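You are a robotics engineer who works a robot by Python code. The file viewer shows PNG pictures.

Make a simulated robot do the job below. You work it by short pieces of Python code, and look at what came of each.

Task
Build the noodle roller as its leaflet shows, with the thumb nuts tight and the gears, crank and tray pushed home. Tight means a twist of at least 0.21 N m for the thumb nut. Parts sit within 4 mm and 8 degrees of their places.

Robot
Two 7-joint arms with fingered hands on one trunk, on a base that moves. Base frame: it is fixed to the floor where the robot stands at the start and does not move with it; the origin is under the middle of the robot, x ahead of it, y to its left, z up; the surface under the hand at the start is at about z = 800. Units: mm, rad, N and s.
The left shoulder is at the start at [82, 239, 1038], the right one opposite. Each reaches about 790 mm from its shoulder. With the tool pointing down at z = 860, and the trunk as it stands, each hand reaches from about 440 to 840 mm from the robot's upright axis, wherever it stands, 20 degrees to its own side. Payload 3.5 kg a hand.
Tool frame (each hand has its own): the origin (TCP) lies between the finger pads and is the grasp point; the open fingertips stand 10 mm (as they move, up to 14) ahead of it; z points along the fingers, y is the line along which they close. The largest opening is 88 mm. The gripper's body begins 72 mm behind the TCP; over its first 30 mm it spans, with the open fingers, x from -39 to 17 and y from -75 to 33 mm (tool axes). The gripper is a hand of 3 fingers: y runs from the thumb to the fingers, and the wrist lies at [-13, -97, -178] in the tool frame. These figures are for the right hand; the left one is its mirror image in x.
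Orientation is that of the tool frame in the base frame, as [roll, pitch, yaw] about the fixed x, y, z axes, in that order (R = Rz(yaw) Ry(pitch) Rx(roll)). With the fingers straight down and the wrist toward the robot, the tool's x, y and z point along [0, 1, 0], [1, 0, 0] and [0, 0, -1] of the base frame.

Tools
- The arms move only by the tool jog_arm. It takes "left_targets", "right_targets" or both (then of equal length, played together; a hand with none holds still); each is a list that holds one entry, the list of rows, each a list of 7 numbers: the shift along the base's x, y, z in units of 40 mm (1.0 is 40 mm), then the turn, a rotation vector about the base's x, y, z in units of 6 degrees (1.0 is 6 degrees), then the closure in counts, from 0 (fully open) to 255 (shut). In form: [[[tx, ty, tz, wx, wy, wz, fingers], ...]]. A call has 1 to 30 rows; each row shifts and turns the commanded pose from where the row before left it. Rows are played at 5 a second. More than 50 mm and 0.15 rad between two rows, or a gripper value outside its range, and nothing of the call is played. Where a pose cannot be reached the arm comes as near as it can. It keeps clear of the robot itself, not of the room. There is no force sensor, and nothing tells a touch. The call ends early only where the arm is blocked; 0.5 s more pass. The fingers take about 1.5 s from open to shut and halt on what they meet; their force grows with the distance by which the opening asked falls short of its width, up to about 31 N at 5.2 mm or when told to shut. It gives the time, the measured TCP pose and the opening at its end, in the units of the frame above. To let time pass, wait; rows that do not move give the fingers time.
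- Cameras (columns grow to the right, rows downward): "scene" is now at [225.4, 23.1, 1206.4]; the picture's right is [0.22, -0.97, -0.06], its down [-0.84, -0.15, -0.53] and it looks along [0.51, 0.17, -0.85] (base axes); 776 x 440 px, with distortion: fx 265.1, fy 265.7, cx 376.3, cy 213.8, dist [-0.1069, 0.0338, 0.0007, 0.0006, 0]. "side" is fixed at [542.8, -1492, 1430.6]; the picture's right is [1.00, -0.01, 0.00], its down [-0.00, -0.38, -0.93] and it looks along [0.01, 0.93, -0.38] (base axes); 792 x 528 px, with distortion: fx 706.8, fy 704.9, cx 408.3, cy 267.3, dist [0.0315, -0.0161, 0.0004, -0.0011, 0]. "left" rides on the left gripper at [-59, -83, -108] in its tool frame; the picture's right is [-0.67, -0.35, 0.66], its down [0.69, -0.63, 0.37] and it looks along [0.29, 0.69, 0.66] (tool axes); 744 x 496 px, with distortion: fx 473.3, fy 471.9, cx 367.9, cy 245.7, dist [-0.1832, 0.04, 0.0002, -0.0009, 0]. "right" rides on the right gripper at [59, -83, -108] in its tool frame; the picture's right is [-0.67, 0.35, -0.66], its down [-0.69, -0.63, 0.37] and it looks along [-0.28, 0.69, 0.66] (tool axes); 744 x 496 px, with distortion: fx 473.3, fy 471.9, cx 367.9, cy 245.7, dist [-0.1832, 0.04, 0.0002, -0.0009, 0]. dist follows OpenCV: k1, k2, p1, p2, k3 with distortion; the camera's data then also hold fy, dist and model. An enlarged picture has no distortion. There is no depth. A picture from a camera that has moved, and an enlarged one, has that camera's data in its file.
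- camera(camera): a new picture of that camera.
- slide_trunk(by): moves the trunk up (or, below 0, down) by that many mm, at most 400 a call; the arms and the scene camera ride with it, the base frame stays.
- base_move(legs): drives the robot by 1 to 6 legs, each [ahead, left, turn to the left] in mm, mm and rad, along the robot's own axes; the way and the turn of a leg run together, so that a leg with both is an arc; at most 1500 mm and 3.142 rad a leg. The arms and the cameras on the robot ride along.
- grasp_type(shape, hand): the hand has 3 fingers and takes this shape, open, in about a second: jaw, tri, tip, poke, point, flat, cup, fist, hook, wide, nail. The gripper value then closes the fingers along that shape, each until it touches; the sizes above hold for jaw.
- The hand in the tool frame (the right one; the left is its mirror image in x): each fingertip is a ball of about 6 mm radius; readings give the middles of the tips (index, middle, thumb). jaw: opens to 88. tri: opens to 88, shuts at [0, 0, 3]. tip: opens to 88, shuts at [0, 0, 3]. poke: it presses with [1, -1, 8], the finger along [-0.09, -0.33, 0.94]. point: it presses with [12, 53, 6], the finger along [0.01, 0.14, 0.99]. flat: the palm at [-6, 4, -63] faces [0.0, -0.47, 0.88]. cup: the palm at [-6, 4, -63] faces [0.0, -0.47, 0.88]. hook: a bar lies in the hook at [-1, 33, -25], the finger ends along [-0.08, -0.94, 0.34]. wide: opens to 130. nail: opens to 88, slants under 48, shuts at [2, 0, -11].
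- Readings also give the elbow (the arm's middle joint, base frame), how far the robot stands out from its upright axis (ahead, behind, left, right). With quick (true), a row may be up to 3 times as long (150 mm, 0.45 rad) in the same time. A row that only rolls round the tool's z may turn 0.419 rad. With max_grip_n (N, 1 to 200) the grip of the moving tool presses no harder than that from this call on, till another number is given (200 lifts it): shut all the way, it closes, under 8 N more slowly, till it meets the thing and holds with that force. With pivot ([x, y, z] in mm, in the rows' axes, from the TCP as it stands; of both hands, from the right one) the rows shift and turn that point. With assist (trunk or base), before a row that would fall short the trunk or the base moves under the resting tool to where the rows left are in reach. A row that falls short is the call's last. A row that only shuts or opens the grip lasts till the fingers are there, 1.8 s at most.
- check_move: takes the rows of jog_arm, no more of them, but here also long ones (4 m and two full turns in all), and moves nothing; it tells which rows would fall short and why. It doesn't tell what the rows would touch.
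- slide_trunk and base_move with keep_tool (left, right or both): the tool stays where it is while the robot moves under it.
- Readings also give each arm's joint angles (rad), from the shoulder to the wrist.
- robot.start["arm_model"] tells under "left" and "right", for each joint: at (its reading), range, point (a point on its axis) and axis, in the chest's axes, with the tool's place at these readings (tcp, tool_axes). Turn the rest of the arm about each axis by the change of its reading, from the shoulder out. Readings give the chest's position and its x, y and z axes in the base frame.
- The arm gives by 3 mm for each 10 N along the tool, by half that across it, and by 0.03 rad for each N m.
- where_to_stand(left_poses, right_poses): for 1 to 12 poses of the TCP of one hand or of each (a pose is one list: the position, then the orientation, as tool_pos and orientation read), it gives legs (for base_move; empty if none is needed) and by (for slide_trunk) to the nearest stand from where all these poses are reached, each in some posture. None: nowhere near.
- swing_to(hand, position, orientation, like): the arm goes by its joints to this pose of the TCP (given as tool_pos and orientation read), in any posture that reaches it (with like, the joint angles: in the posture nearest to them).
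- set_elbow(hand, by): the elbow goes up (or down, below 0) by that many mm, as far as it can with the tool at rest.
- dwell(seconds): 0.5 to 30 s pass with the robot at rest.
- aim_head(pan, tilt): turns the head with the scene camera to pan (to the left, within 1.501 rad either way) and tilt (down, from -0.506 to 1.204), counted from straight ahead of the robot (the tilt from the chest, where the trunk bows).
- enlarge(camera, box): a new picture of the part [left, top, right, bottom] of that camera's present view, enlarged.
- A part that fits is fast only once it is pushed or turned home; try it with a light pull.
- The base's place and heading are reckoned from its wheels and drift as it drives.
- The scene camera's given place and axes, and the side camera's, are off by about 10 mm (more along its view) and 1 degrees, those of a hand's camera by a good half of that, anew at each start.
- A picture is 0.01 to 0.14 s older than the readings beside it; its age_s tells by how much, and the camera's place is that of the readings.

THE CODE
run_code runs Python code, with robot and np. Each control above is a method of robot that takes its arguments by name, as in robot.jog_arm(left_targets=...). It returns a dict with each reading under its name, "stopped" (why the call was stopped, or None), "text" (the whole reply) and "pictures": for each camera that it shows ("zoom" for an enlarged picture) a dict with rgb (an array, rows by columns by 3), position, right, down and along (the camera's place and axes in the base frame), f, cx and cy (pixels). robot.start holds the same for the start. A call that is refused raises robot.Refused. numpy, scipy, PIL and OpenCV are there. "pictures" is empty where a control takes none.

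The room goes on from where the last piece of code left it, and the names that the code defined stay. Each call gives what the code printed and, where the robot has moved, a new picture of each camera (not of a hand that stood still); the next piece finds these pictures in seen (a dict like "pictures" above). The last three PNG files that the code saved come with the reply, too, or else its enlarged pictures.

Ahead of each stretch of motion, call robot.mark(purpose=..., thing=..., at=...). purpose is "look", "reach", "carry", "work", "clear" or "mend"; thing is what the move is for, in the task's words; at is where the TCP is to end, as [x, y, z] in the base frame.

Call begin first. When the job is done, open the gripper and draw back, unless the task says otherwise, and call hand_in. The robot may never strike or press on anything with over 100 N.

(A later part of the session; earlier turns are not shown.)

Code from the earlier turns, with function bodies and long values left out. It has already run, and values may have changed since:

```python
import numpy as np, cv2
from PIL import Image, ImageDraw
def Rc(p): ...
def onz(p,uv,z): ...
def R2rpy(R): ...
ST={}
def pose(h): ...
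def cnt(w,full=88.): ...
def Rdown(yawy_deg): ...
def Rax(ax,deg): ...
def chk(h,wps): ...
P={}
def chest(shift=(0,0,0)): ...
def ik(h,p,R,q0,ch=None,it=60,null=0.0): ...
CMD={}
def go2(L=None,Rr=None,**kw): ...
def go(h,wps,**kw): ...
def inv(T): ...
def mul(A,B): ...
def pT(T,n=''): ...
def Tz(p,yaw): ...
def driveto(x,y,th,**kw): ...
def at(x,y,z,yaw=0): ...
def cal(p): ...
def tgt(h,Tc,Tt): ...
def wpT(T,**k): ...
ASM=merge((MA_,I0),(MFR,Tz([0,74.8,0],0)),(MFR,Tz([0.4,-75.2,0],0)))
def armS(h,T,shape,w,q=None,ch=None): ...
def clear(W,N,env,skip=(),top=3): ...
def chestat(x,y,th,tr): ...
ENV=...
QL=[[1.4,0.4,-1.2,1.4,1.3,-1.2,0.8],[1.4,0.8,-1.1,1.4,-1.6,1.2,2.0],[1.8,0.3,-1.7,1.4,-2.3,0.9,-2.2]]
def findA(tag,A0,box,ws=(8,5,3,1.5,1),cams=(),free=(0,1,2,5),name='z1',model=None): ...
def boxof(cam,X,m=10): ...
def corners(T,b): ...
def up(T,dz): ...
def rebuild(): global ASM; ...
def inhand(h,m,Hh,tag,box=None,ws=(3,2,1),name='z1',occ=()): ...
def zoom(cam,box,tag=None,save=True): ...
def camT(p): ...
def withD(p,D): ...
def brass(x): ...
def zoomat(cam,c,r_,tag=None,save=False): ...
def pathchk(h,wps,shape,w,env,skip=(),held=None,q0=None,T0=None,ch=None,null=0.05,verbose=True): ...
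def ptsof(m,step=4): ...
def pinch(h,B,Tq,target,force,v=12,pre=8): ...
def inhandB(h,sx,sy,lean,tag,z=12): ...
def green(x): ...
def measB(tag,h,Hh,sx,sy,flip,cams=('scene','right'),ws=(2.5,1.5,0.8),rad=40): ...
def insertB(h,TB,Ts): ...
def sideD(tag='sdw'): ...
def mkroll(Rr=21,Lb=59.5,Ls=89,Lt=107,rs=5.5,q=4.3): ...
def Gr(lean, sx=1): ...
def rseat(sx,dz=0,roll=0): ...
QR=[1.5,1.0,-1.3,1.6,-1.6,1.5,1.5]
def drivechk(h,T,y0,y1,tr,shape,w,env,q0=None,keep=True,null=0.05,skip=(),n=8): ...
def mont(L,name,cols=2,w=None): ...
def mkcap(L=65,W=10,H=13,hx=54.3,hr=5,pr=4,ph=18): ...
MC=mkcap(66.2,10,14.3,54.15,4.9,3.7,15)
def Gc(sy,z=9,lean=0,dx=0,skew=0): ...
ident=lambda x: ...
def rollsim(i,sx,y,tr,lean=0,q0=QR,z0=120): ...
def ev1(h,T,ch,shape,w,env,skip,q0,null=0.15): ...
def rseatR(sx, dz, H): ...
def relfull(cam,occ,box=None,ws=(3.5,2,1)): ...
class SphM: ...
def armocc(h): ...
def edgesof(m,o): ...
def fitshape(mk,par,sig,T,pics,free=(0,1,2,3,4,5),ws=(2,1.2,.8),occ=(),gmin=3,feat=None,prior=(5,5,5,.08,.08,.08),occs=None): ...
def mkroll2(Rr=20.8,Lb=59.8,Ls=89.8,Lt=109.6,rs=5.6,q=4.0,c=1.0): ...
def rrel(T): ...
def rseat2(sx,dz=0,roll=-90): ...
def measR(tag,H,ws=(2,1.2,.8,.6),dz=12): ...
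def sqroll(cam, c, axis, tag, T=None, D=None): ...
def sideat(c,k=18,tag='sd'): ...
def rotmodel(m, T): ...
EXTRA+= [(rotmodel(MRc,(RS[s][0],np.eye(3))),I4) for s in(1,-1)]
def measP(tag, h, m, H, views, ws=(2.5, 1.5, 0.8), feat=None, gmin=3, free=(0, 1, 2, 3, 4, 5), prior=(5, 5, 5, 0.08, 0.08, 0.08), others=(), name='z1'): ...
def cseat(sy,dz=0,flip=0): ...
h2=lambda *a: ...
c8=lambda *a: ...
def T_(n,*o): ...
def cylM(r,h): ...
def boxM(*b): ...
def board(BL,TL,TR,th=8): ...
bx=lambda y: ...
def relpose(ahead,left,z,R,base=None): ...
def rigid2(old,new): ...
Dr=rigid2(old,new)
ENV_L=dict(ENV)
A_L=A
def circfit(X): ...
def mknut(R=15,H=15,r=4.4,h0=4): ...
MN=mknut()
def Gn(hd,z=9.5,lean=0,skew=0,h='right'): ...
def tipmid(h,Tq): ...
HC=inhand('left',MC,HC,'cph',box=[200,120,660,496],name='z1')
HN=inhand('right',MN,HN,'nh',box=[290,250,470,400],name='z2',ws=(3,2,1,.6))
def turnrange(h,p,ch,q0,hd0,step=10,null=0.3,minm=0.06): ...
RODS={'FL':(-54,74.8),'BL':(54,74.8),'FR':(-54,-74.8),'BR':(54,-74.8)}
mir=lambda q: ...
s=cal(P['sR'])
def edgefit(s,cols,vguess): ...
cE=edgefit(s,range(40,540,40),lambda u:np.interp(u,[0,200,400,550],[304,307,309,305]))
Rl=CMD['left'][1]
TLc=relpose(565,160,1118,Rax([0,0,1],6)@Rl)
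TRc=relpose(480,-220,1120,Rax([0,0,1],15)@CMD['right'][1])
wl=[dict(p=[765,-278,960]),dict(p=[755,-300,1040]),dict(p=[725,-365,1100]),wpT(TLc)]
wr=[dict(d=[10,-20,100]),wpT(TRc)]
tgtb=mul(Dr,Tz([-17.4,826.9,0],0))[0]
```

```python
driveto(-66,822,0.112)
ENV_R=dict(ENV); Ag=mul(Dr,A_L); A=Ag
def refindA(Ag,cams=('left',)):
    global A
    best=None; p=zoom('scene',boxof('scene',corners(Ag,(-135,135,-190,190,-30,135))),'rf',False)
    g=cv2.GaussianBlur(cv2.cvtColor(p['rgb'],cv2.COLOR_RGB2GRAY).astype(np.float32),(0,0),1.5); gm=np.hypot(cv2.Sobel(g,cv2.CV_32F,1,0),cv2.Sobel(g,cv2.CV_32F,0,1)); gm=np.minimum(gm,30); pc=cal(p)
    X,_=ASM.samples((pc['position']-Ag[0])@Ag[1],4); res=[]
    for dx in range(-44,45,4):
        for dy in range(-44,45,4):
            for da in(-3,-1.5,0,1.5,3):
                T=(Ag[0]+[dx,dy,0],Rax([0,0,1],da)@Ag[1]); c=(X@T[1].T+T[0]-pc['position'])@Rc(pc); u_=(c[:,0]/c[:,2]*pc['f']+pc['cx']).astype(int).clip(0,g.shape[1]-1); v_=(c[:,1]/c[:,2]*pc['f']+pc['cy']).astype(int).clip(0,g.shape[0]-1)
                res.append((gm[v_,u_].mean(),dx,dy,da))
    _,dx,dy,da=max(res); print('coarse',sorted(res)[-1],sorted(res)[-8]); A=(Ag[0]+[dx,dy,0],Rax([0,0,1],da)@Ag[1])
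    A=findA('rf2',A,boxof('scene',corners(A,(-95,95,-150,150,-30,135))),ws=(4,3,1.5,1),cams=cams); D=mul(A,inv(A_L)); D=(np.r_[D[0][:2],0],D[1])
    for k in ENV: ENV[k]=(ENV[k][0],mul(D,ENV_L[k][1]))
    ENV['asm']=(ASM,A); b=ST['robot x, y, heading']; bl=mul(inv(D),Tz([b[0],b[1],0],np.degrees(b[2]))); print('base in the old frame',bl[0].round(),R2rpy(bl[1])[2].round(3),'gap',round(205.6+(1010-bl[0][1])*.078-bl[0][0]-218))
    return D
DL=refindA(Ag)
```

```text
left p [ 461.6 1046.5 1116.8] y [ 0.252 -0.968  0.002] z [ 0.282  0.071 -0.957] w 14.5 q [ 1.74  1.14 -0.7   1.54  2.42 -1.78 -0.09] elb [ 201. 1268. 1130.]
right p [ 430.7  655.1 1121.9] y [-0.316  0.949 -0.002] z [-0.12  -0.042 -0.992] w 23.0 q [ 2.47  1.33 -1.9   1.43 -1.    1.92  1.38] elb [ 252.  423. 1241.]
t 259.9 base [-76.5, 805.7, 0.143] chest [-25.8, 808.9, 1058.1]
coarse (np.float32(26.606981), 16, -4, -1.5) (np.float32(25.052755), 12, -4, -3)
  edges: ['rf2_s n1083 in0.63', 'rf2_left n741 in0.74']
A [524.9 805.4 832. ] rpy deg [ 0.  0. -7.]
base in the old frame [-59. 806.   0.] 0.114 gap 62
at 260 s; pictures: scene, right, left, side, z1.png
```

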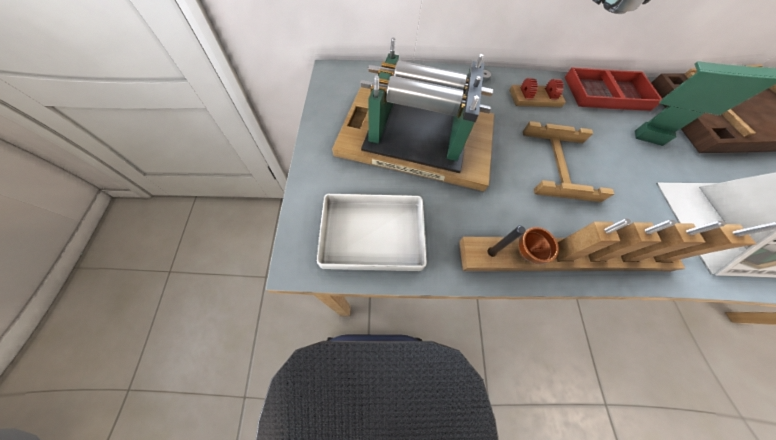

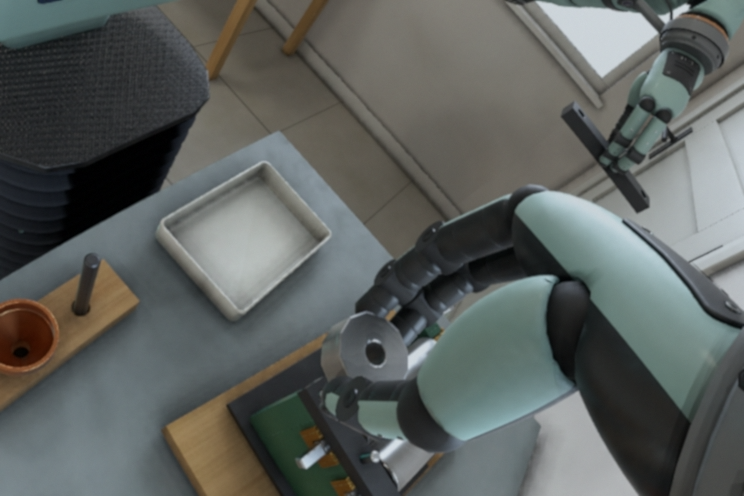

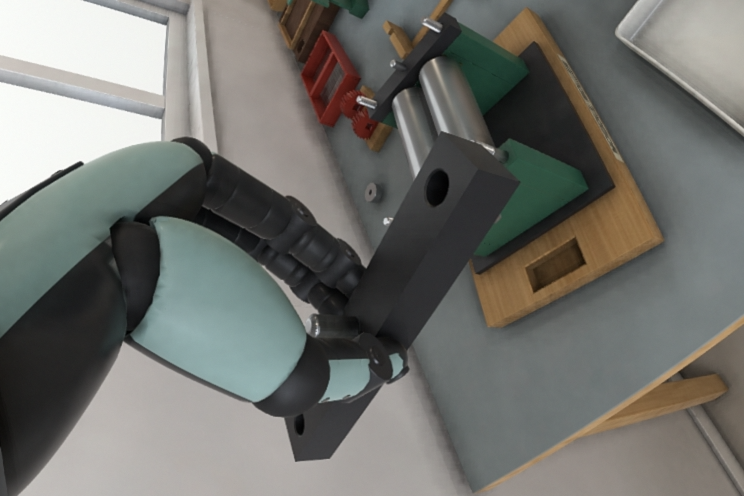

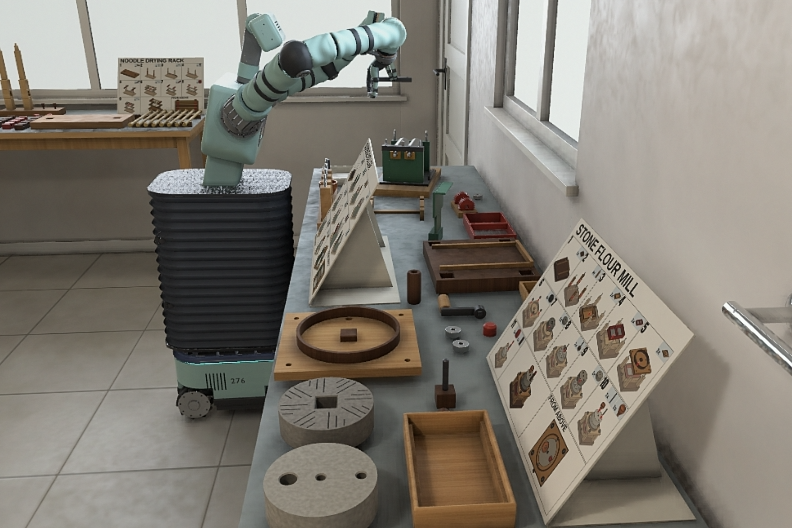

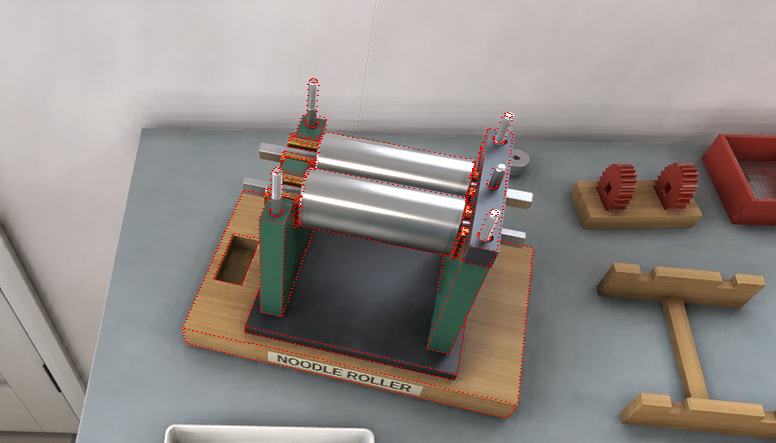

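```python
def standat(y,gap=19,**kw):
    global DL
    D=mul(A,inv(A_L)); t=mul(D,Tz([205.6+(1010-y)*.078-218-gap,y,0],np.degrees(.078))); driveto(t[0][0],t[0][1],R2rpy(t[1])[2],**kw)
standat(835,20)
DL=refindA(A)
HC=inhand('left',MC,HC,'cph',box=[200,120,660,496],name='z1',ws=(5,3,2,1)); HN=inhand('right',MN,HN,'nh',box=[290,250,470,400],name='z2',ws=(3,2,1,.6))
Tc=mul(cseat(1,3.5),inv(HC)); pT(Tc)
wl=[dict(p=Tc[0]+[0,30,95],R=Tc[1]),wpT(up(Tc,41),v=25),wpT(Tc)]
pathchk('left',wl,'jaw',18,ENV,held=(ptsof(MC),HC));
TRo=(np.array([470,600,1040.]),Rax([0,0,1],-22)@CMD['right'][1]); pathchk('right',[wpT(TRo)],'jaw',26,ENV);
```

```text
left p [ 509.7 1060.2 1116.4] y [ 0.217 -0.976  0.002] z [ 0.284  0.061 -0.957] w 14.5 q [ 1.74  1.14 -0.7   1.54  2.42 -1.78 -0.09] elb [ 254. 1287. 1129.]
right p [ 464.2  668.5 1121.9] y [-0.285  0.959 -0.004] z [-0.121 -0.04  -0.992] w 23.0 q [ 2.47  1.33 -1.9   1.43 -1.    1.92  1.38] elb [ 277.  439. 1242.]
t 261.5 base [-40.3, 829.9, 0.11] chest [13.6, 838.7, 1058.9]
coarse (np.float32(26.238176), 0, 0, 0) (np.float32(25.150055), -8, 0, -1.5)
  edges: ['rf2_s n1099 in0.63', 'rf2_left n781 in0.54']
A [522.5 805.  834.3] rpy deg [ 0.   0.  -7.2]
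base in the old frame [-20. 828.   0.] 0.084 gap 21
  edges: ['cph n297 in0.77']
t=261.5 in hand [-2.1 -4.9 12.8] rpy deg [-176.9  -20.3    0.7]
   world [ 510.4 1062.9 1106. ] rpy deg [ 3.2  3.4 11.8]
   tips in part [[-4.1, -15.8, 9.2], [6.5, -17.2, 15.0], [-1.7, 11.1, 10.1]]
  edges: ['nh n167 in0.82']
t=261.5 in hand [-1.7  2.2 13.9] rpy deg [-179.3    3.9  168. ]
   world [ 464.8  669.4 1106.7] rpy deg [ 2.1  3.2 28.6]
   tips in part [[-1.8, 15.6, 11.0], [10.5, 12.9, 10.2], [-5.7, -19.0, 11.9]]
 [528.8 875.4 951.7] rpy deg [176.4 -20.2  -5.3]
  wp 0 [ 529.  905. 1047.] (80.3, 'asm', 'itip') (67.9, 'asm', 'part') m 0.46 e 0 [ 1.65  0.74 -0.68  1.49  2.2  -1.64 -0.32] [ 324. 1200. 1068.]
  wp 1 [529. 875. 993.] (38.8, 'asm', 'itip') (13.4, 'asm', 'part') m 0.69 e 0 [ 1.56  0.66 -0.71  1.53  2.04 -1.54 -0.33] [ 328. 1186. 1032.]
  wp 2 [529. 875. 952.] (1.1, 'asm', 'itip') (0.6, 'asm', 'part') m 0.85 e 0 [ 1.47  0.64 -0.71  1.56  1.96 -1.49 -0.37] [ 322. 1189. 1004.]
  wp 0 [ 470.  600. 1040.] (123.2, 'asm', 'mtip')  m 0.53 e 0 [ 2.24  1.62 -1.79  1.67 -1.07  1.59  1.74] [ 240.  373. 1189.]
at 261 s; pictures: scene, right, left, side, z1.png, z2.png
```

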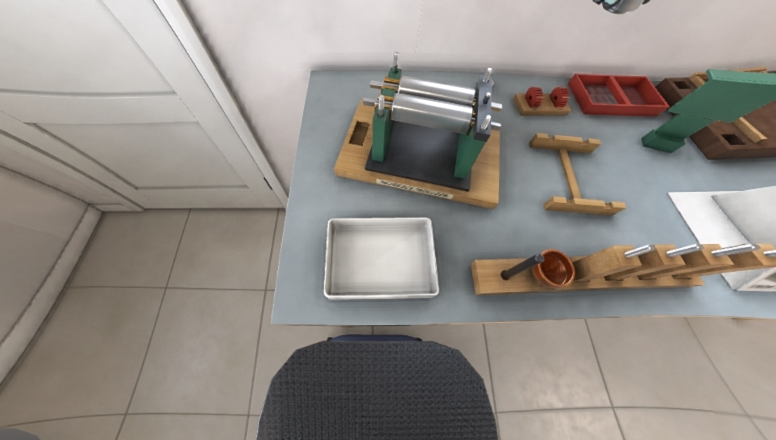

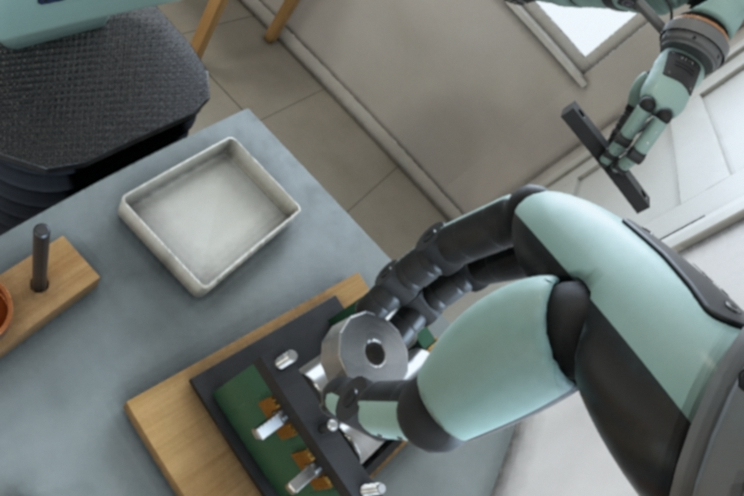

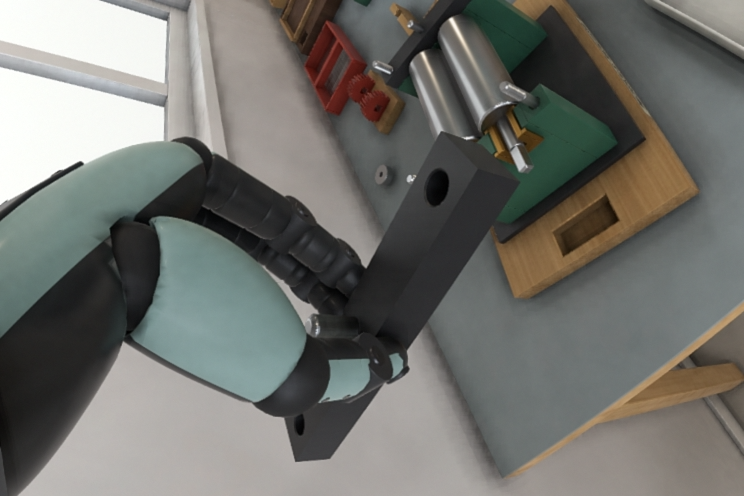

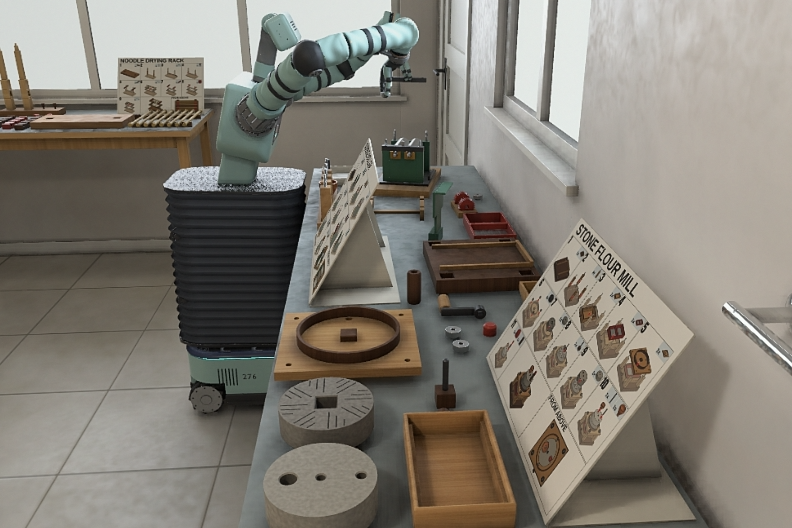

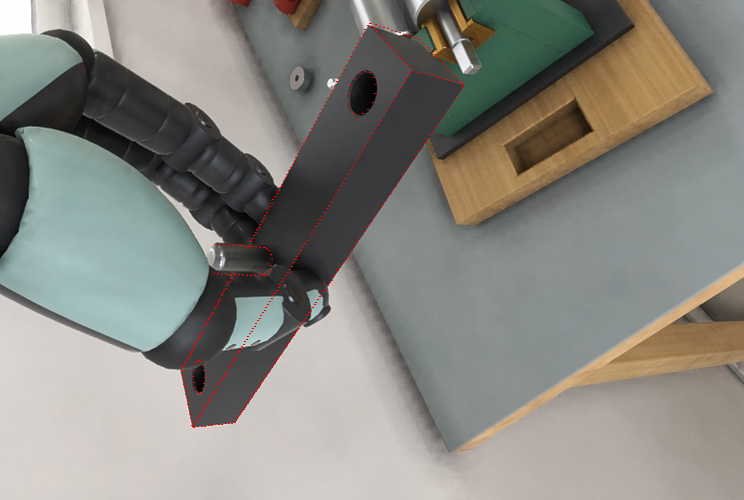

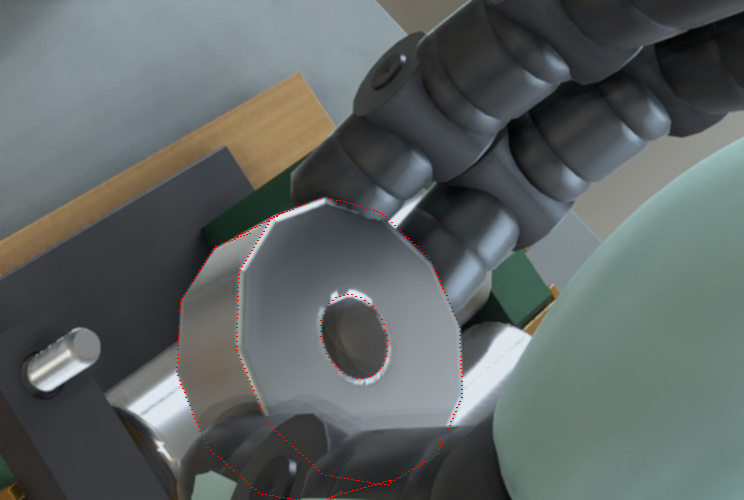

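```python
A=findA('a40',up(A,-2),boxof('scene',corners(A,(-95,95,-150,150,-30,135))),cams=('left','right'),ws=(3,1.5,1)); ENV['asm']=(ASM,A)
Tc=mul(cseat(1,3.5),inv(HC))
robot.mark(purpose='carry',thing='cap',at=[float(x) for x in Tc[0]])
TRo=(np.array([480,640,1050.]),Rax([0,0,1],-26)@CMD['right'][1])
go2(L=[dict(p=Tc[0]+[0,30,95],R=Tc[1]),wpT(up(Tc,41),v=25)],Rr=[wpT(TRo,n=6)])
CV=[('left',(-35,0,0),50),('scene',(0,0,0),70),('right',(0,0,-5),75),('side',(0,0,-10),65)]
Tcap,HC=measP('c2a','left',MC,HC,CV,others=[(MN,mul(pose('right'),HN))],ws=(3.5,2.5,1.5,.8))
```

```text
edges: ['a40_s n1078 in0.65', 'a40_left n795 in0.51', 'a40_right n620 in0.65']
A [522.9 804.8 833.6] rpy deg [ 0.   0.  -7.1]
left p [528.9 873.9 989.7] y [-0.111 -0.992  0.056] z [ 0.339 -0.091 -0.936] w 14.4 q [ 1.58  0.69 -0.75  1.55  2.05 -1.5  -0.34] elb [ 324. 1190. 1038.]
right p [ 479.   640.9 1048.9] y [ 0.158  0.987 -0.004] z [-0.127  0.017 -0.992] w 23.0 q [ 2.4   1.54 -1.95  1.69 -0.97  1.44  1.89] elb [ 249.  390. 1212.]
t 264.1 base [-40.6, 829.7, 0.11] chest [12.1, 836.8, 1059.8]
   left meas-cmd [-0.1 -1.3 -2.4] [ 0.14 -0.1   0.05]
   right meas-cmd [-1.   0.9 -1.1] [0.   0.   0.32]
  shape: [0.] ['c2a_left0 n249 in0.65', 'c2a_scene1 n219 in0.76', 'c2a_right2 n296 in0.54', 'c2a_side3 n331 in0.58']
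   in A [ -0.4  69.8 146.5] rpy deg [-1.  -0.7  1.2]
at 264 s; pictures: scene, right, left, side, z1.png
```

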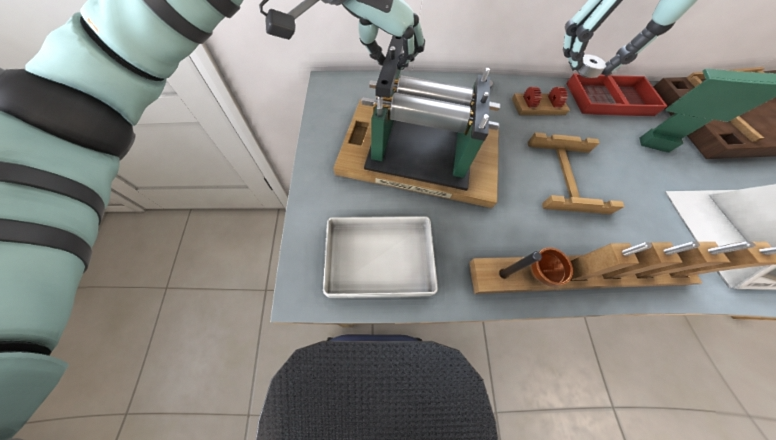

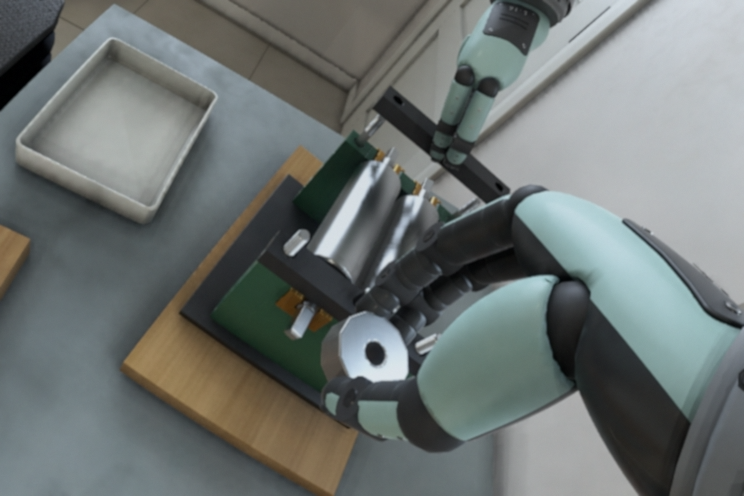

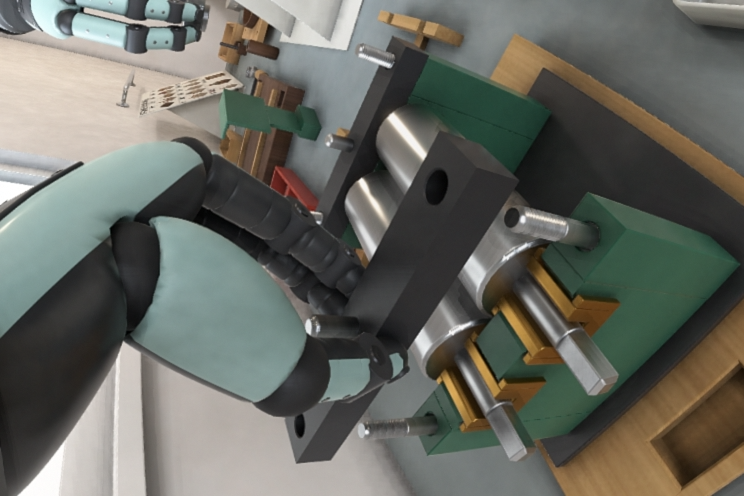

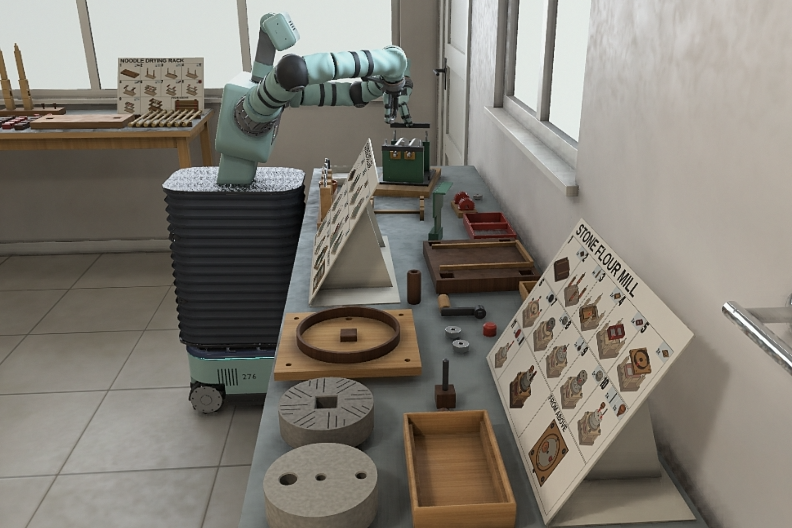

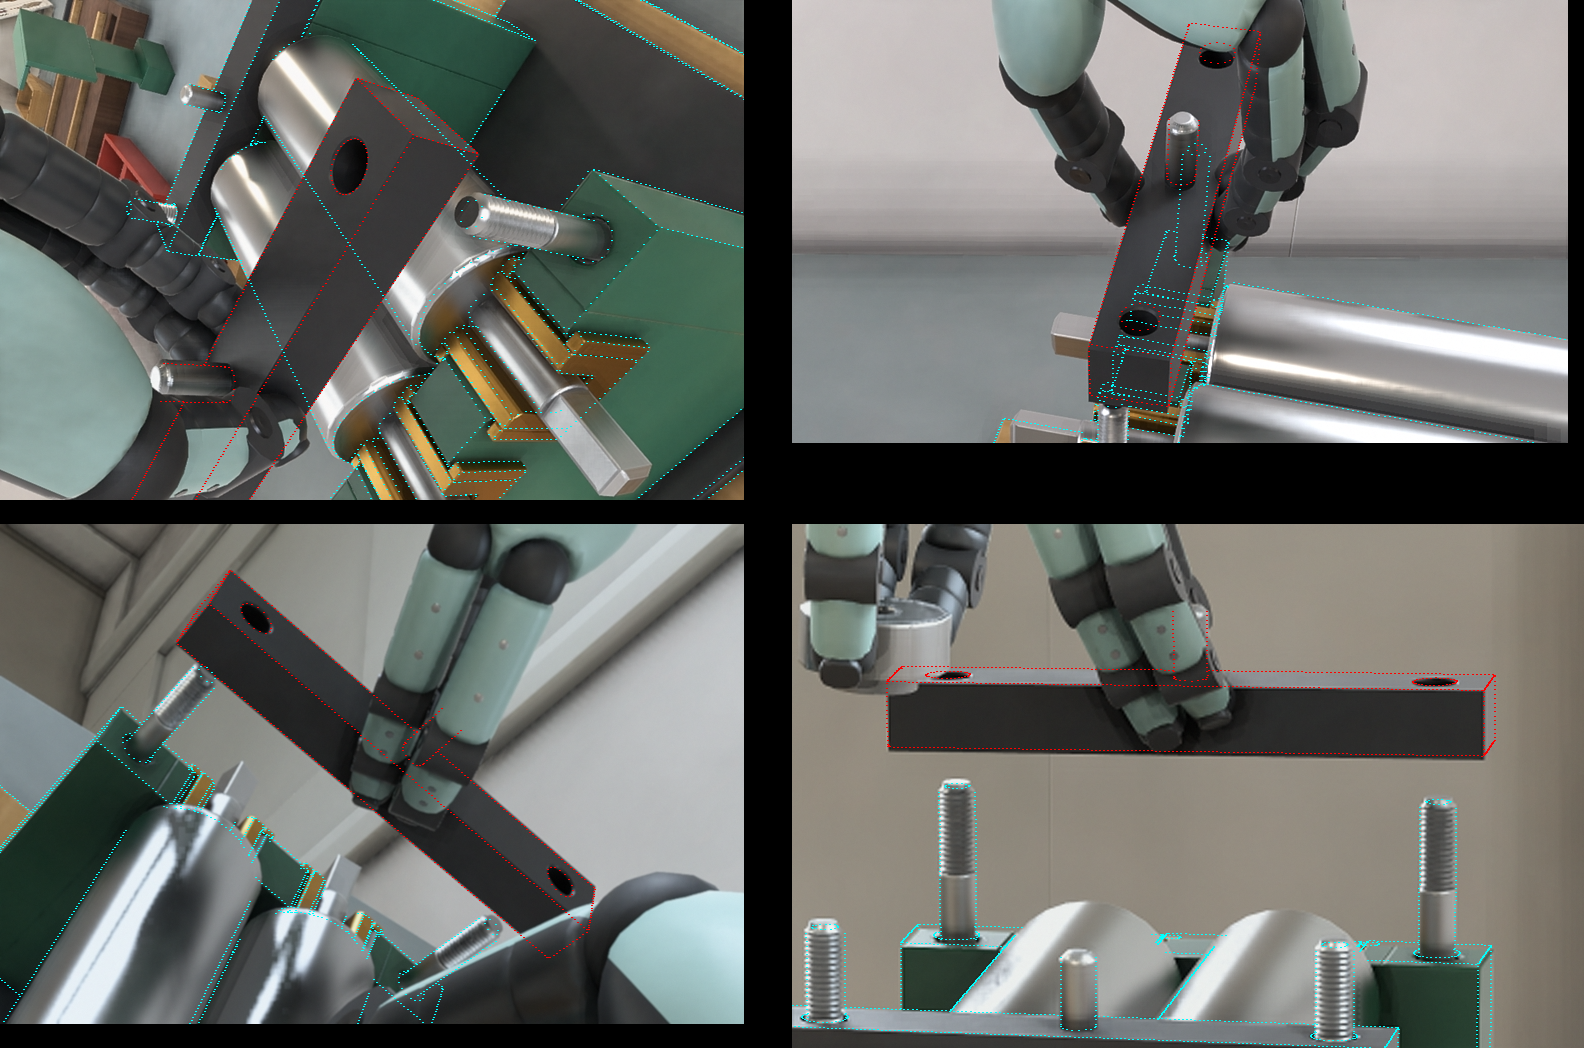

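```python
go('left',[wpT(tgt('left',Tcap,cseat(1,38)),v=4)])
Tcap,HC=measP('c2b','left',MC,HC,CV,others=[(MN,mul(pose('right'),HN))])
```

```text
left p [529.8 879.4 985. ] y [-0.131 -0.991  0.042] z [ 0.329 -0.083 -0.94 ] w 14.4 q [ 1.58  0.68 -0.76  1.53  2.08 -1.52 -0.36] elb [ 322. 1188. 1036.]
t 265.0 base [-40.6, 829.7, 0.11] chest [12.2, 836.9, 1059.8]
   left meas-cmd [-0.2 -0.6  0.4] [-0.1  -0.22  0.14]
  shape: [0.] ['c2b_left0 n257 in0.63', 'c2b_scene1 n207 in0.86', 'c2b_right2 n293 in0.42', 'c2b_side3 n349 in0.61']
   in A [ -0.3  74.1 140.7] rpy deg [-0.1 -0.2  0.1]
at 265 s; pictures: scene, left, side, z1.png
```

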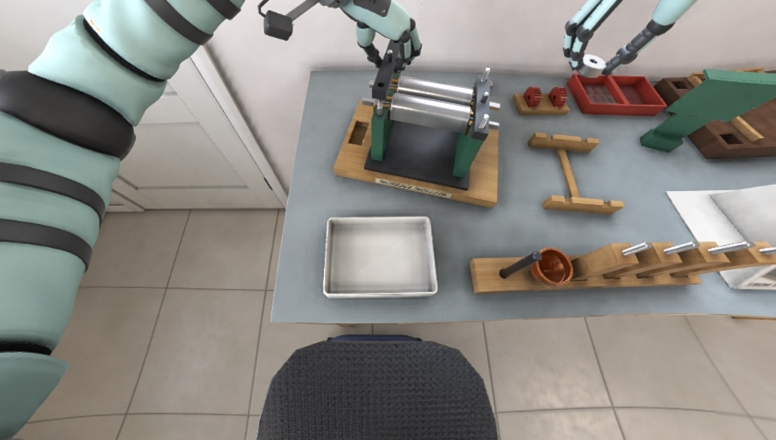

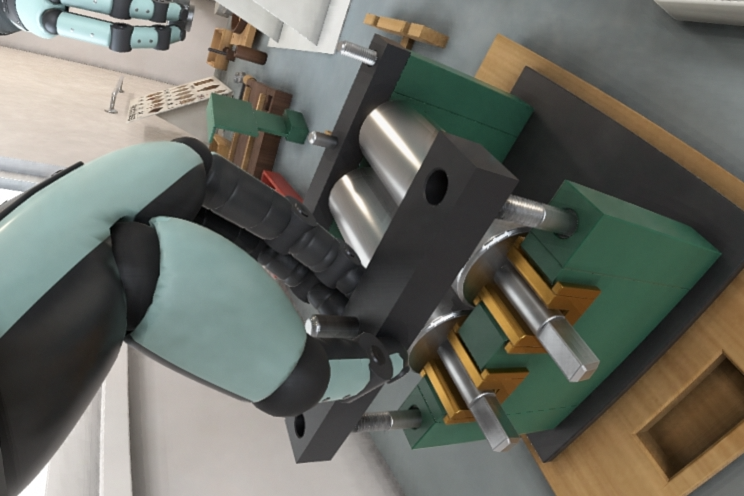

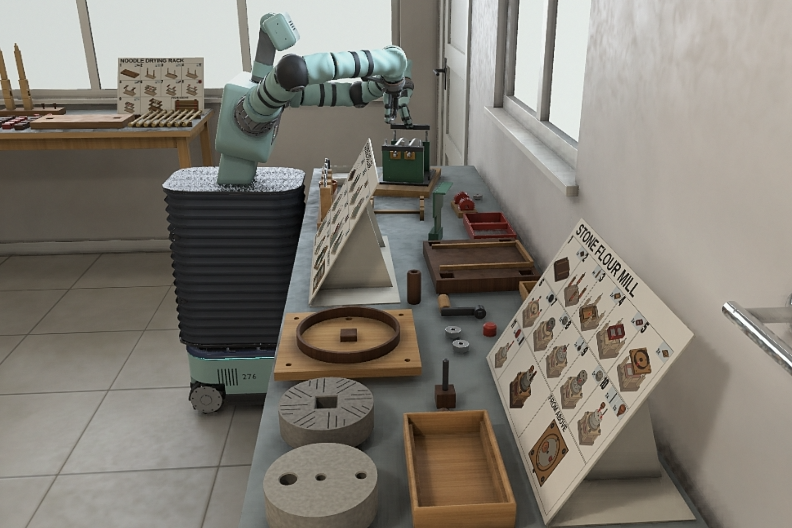

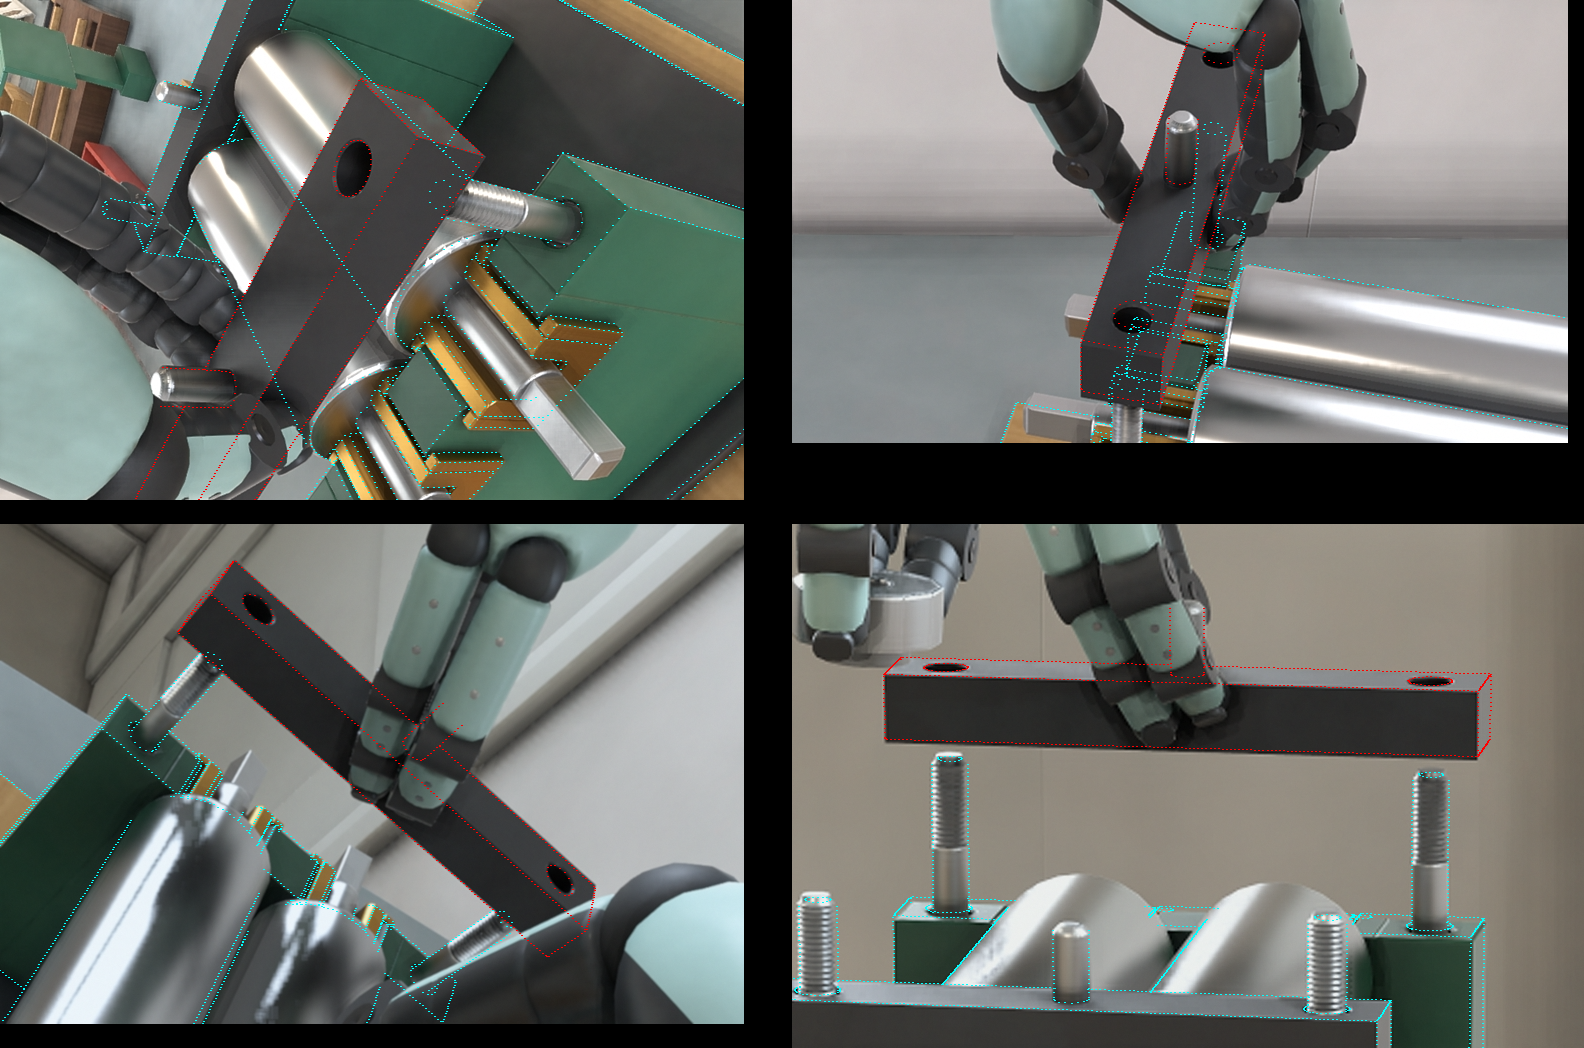

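```python
go('left',[wpT(tgt('left',Tcap,cseat(1,37)),v=3),dict(d=[0,0,-8],v=2),dict(d=[0,0,-21.5],v=4.5)]); print(ST['left_fingertips'])
Tcap,HC=measP('c2c','left',MC,HC,CV,others=[(MN,mul(pose('right'),HN))])
```

```text
left p [529.8 880.  951.6] y [-0.129 -0.991  0.041] z [ 0.327 -0.082 -0.942] w 14.4 q [ 1.5   0.68 -0.76  1.56  2.01 -1.48 -0.39] elb [ 320. 1196. 1016.]
t 267.4 base [-40.6, 829.7, 0.11] chest [12.2, 836.8, 1059.8]
   left meas-cmd [-0.4 -0.7 -0.8] [-0.14 -0.22  0.31]
[[-3.2, 12.2, 3.8], [8.7, 13.2, 1.9], [0.2, -15.4, 2.2]]
  shape: [0.] ['c2c_left0 n244 in0.51', 'c2c_scene1 n209 in0.83', 'c2c_right2 n216 in0.61', 'c2c_side3 n308 in0.70']
   in A [ -0.5  75.1 107.2] rpy deg [-0.3 -0.2  0.1]
at 267 s; pictures: scene, left, side, z1.png
```

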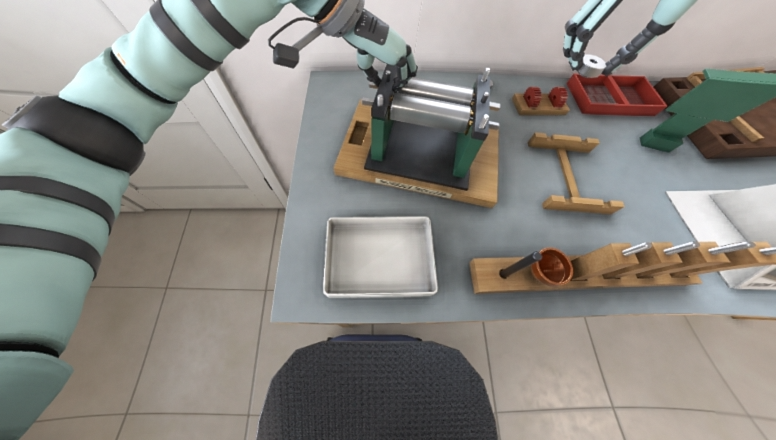

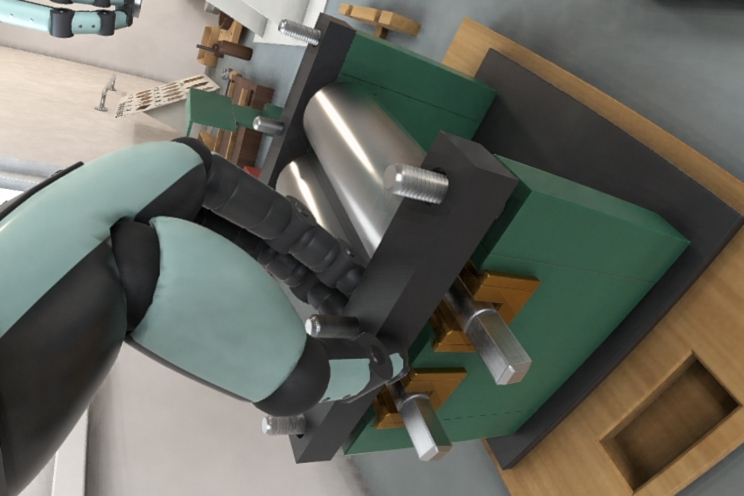

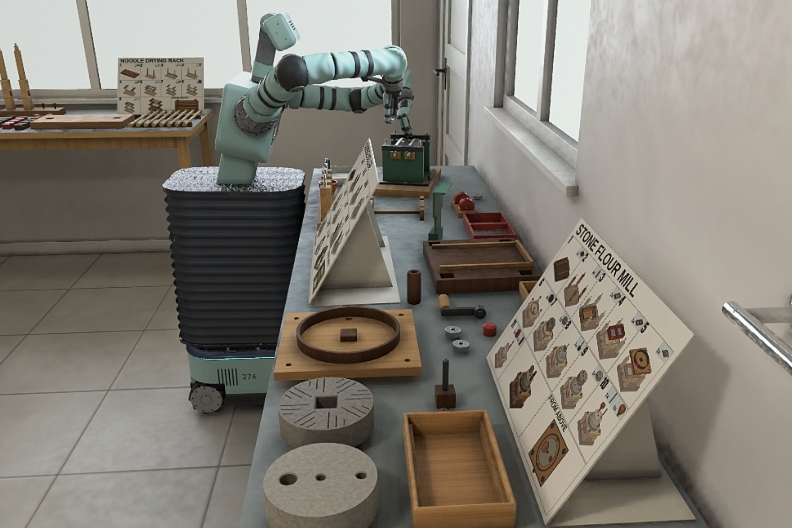

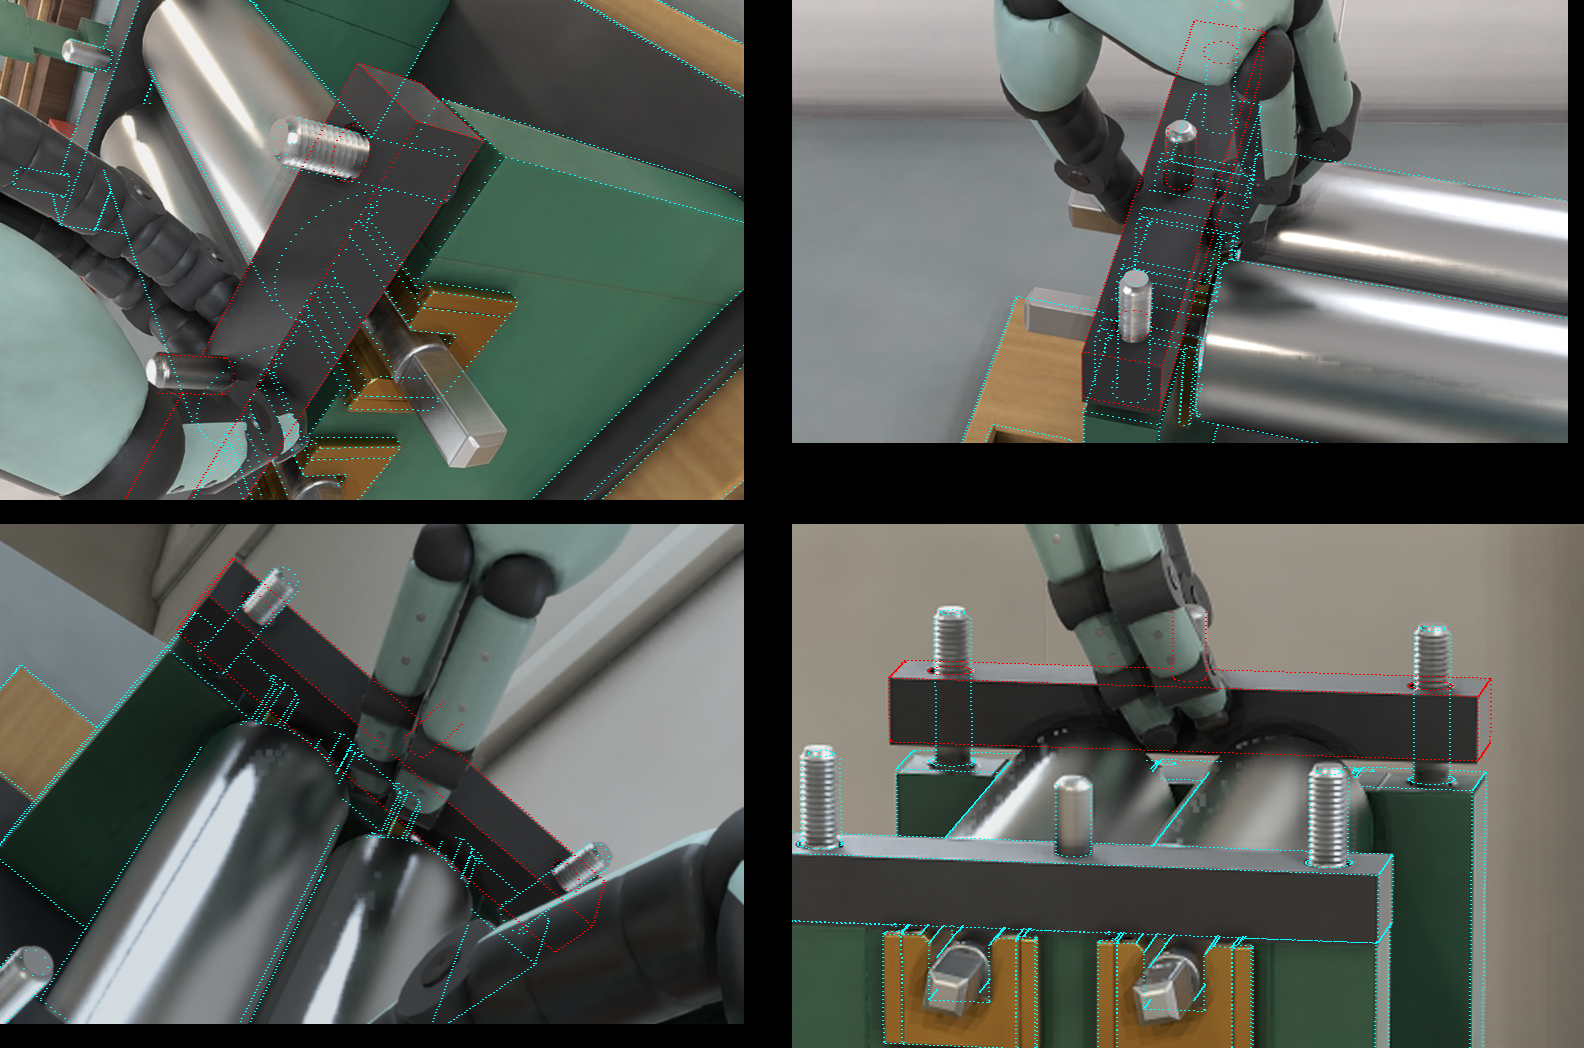

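```python
robot.mark(purpose='clear',thing='cap',at=[550,990,1040])
go('left',[dict(g=cnt(29),gnow=True),dict(d=[0,0,45],v=22),dict(p=[550,985,1030],g=cnt(40))])
EXTRA.append((MC,mul(inv(A),cseat(1,0)))); rebuild(); HC=None
Image.fromarray(sideat(at(0,75,110)[0],26)['rgb']).save('z2.png'); zoomat('left',at(0,80,105)[0],70,'z3',True)
def nseat(rod,z,hd=0): a,b=RODS[rod]; return mul(at(a-0.2,b,z),Tz([0,0,0],hd))
def ntool(rod,z,hd,H):
    # tool pose with the nut upright on the rod and tool y at world heading hd
    T=mul(nseat(rod,z),inv(H)); cur=np.degrees(np.arctan2(T[1][1,1],T[1][0,1])); return mul(nseat(rod,z,hd-cur),inv(H))
ch=chest(); q=np.array(ST['right_joint angles'])
for hd in range(80,431,25):
    T=ntool('FR',138,hd,HN)
    for _ in range(2): q,e,m,el=ik('right',T[0],T[1],q,ch,it=20,null=.1)
    W,N=armS('right',T,'jaw',30,q,ch); print(hd,'m %.2f e %.0f'%(m,e),q.round(2),el.round(),clear(W,N,ENV,(),1))
```

```text
left p [ 550.7  985.1 1031. ] y [-0.131 -0.99   0.044] z [ 0.32  -0.084 -0.944] w 39.2 q [ 1.6   0.86 -0.67  1.39  2.35 -1.72 -0.5 ] elb [ 301. 1236. 1065.]
t 270.2 base [-40.6, 829.7, 0.11] chest [12.0, 837.0, 1059.8]
   left meas-cmd [0.7 0.1 1. ] [-0.25  0.2   0.19]
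80 m 0.59 e 0 [ 2.22  1.39 -1.8   1.93 -1.08  1.02  2.33] [ 290.  417. 1201.] [(15.3, 'asm', 'mtip')]
105 m 0.77 e 0 [ 2.07  1.29 -1.63  1.74 -1.05  1.37  1.75] [ 318.  436. 1180.] [(15.4, 'asm', 'mtip')]
130 m 0.94 e 0 [ 2.02  1.15 -1.57  1.57 -1.15  1.74  1.23] [ 344.  468. 1170.] [(15.5, 'asm', 'mtip')]
155 m 0.78 e 0 [ 2.06  1.01 -1.61  1.44 -1.31  2.08  0.69] [ 362.  506. 1174.] [(15.5, 'asm', 'mtip')]
180 m 0.54 e 0 [ 2.17  0.89 -1.76  1.38 -1.48  2.32  0.14] [ 366.  545. 1193.] [(15.5, 'asm', 'mtip')]
205 m 0.46 e 0 [ 2.29  0.8  -1.92  1.4  -1.6   2.4  -0.34] [ 359.  578. 1220.] [(15.5, 'asm', 'mtip')]
230 m 0.51 e 0 [ 2.39  0.75 -2.    1.5  -1.7   2.36 -0.67] [ 348.  595. 1242.] [(15.5, 'asm', 'mtip')]
255 m 0.52 e 0 [ 2.45  0.77 -2.    1.66 -1.82  2.24 -0.9 ] [ 337.  592. 1257.] [(15.5, 'asm', 'mtip')]
280 m 0.49 e 0 [ 2.48  0.84 -1.96  1.85 -1.95  2.1  -1.09] [ 329.  573. 1265.] [(15.4, 'asm', 'mtip')]
305 m 0.48 e 0 [ 2.47  0.96 -1.9   2.03 -2.09  1.95 -1.29] [ 321.  539. 1264.] [(15.3, 'asm', 'mtip')]
330 m 0.34 e 0 [ 2.42  1.11 -1.83  2.18 -2.2   1.77 -1.54] [ 314.  495. 1250.] [(15.3, 'asm', 'mtip')]
355 m 0.26 e 0 [ 2.31  1.28 -1.72  2.26 -2.22  1.54 -1.87] [ 302.  448. 1224.] [(15.3, 'asm', 'mtip')]
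380 m 0.26 e 0 [ 2.19  1.41 -1.63  2.25 -2.06  1.25 -2.29] [ 287.  413. 1199.] [(15.2, 'asm', 'mtip')]
405 m 0.11 e 0 [ 2.09  1.46 -1.56  2.15 -1.72  1.04 -2.89] [ 280.  398. 1183.] [(15.3, 'asm', 'mtip')]
430 m 0.02 e 125 [ 1.73  1.38 -1.15  1.97 -1.52  1.24 -2.98] [ 305.  400. 1133.] [(15.3, 'asm', 'mtip')]
at 270 s; pictures: scene, left, side, z2.png, z3.png
```

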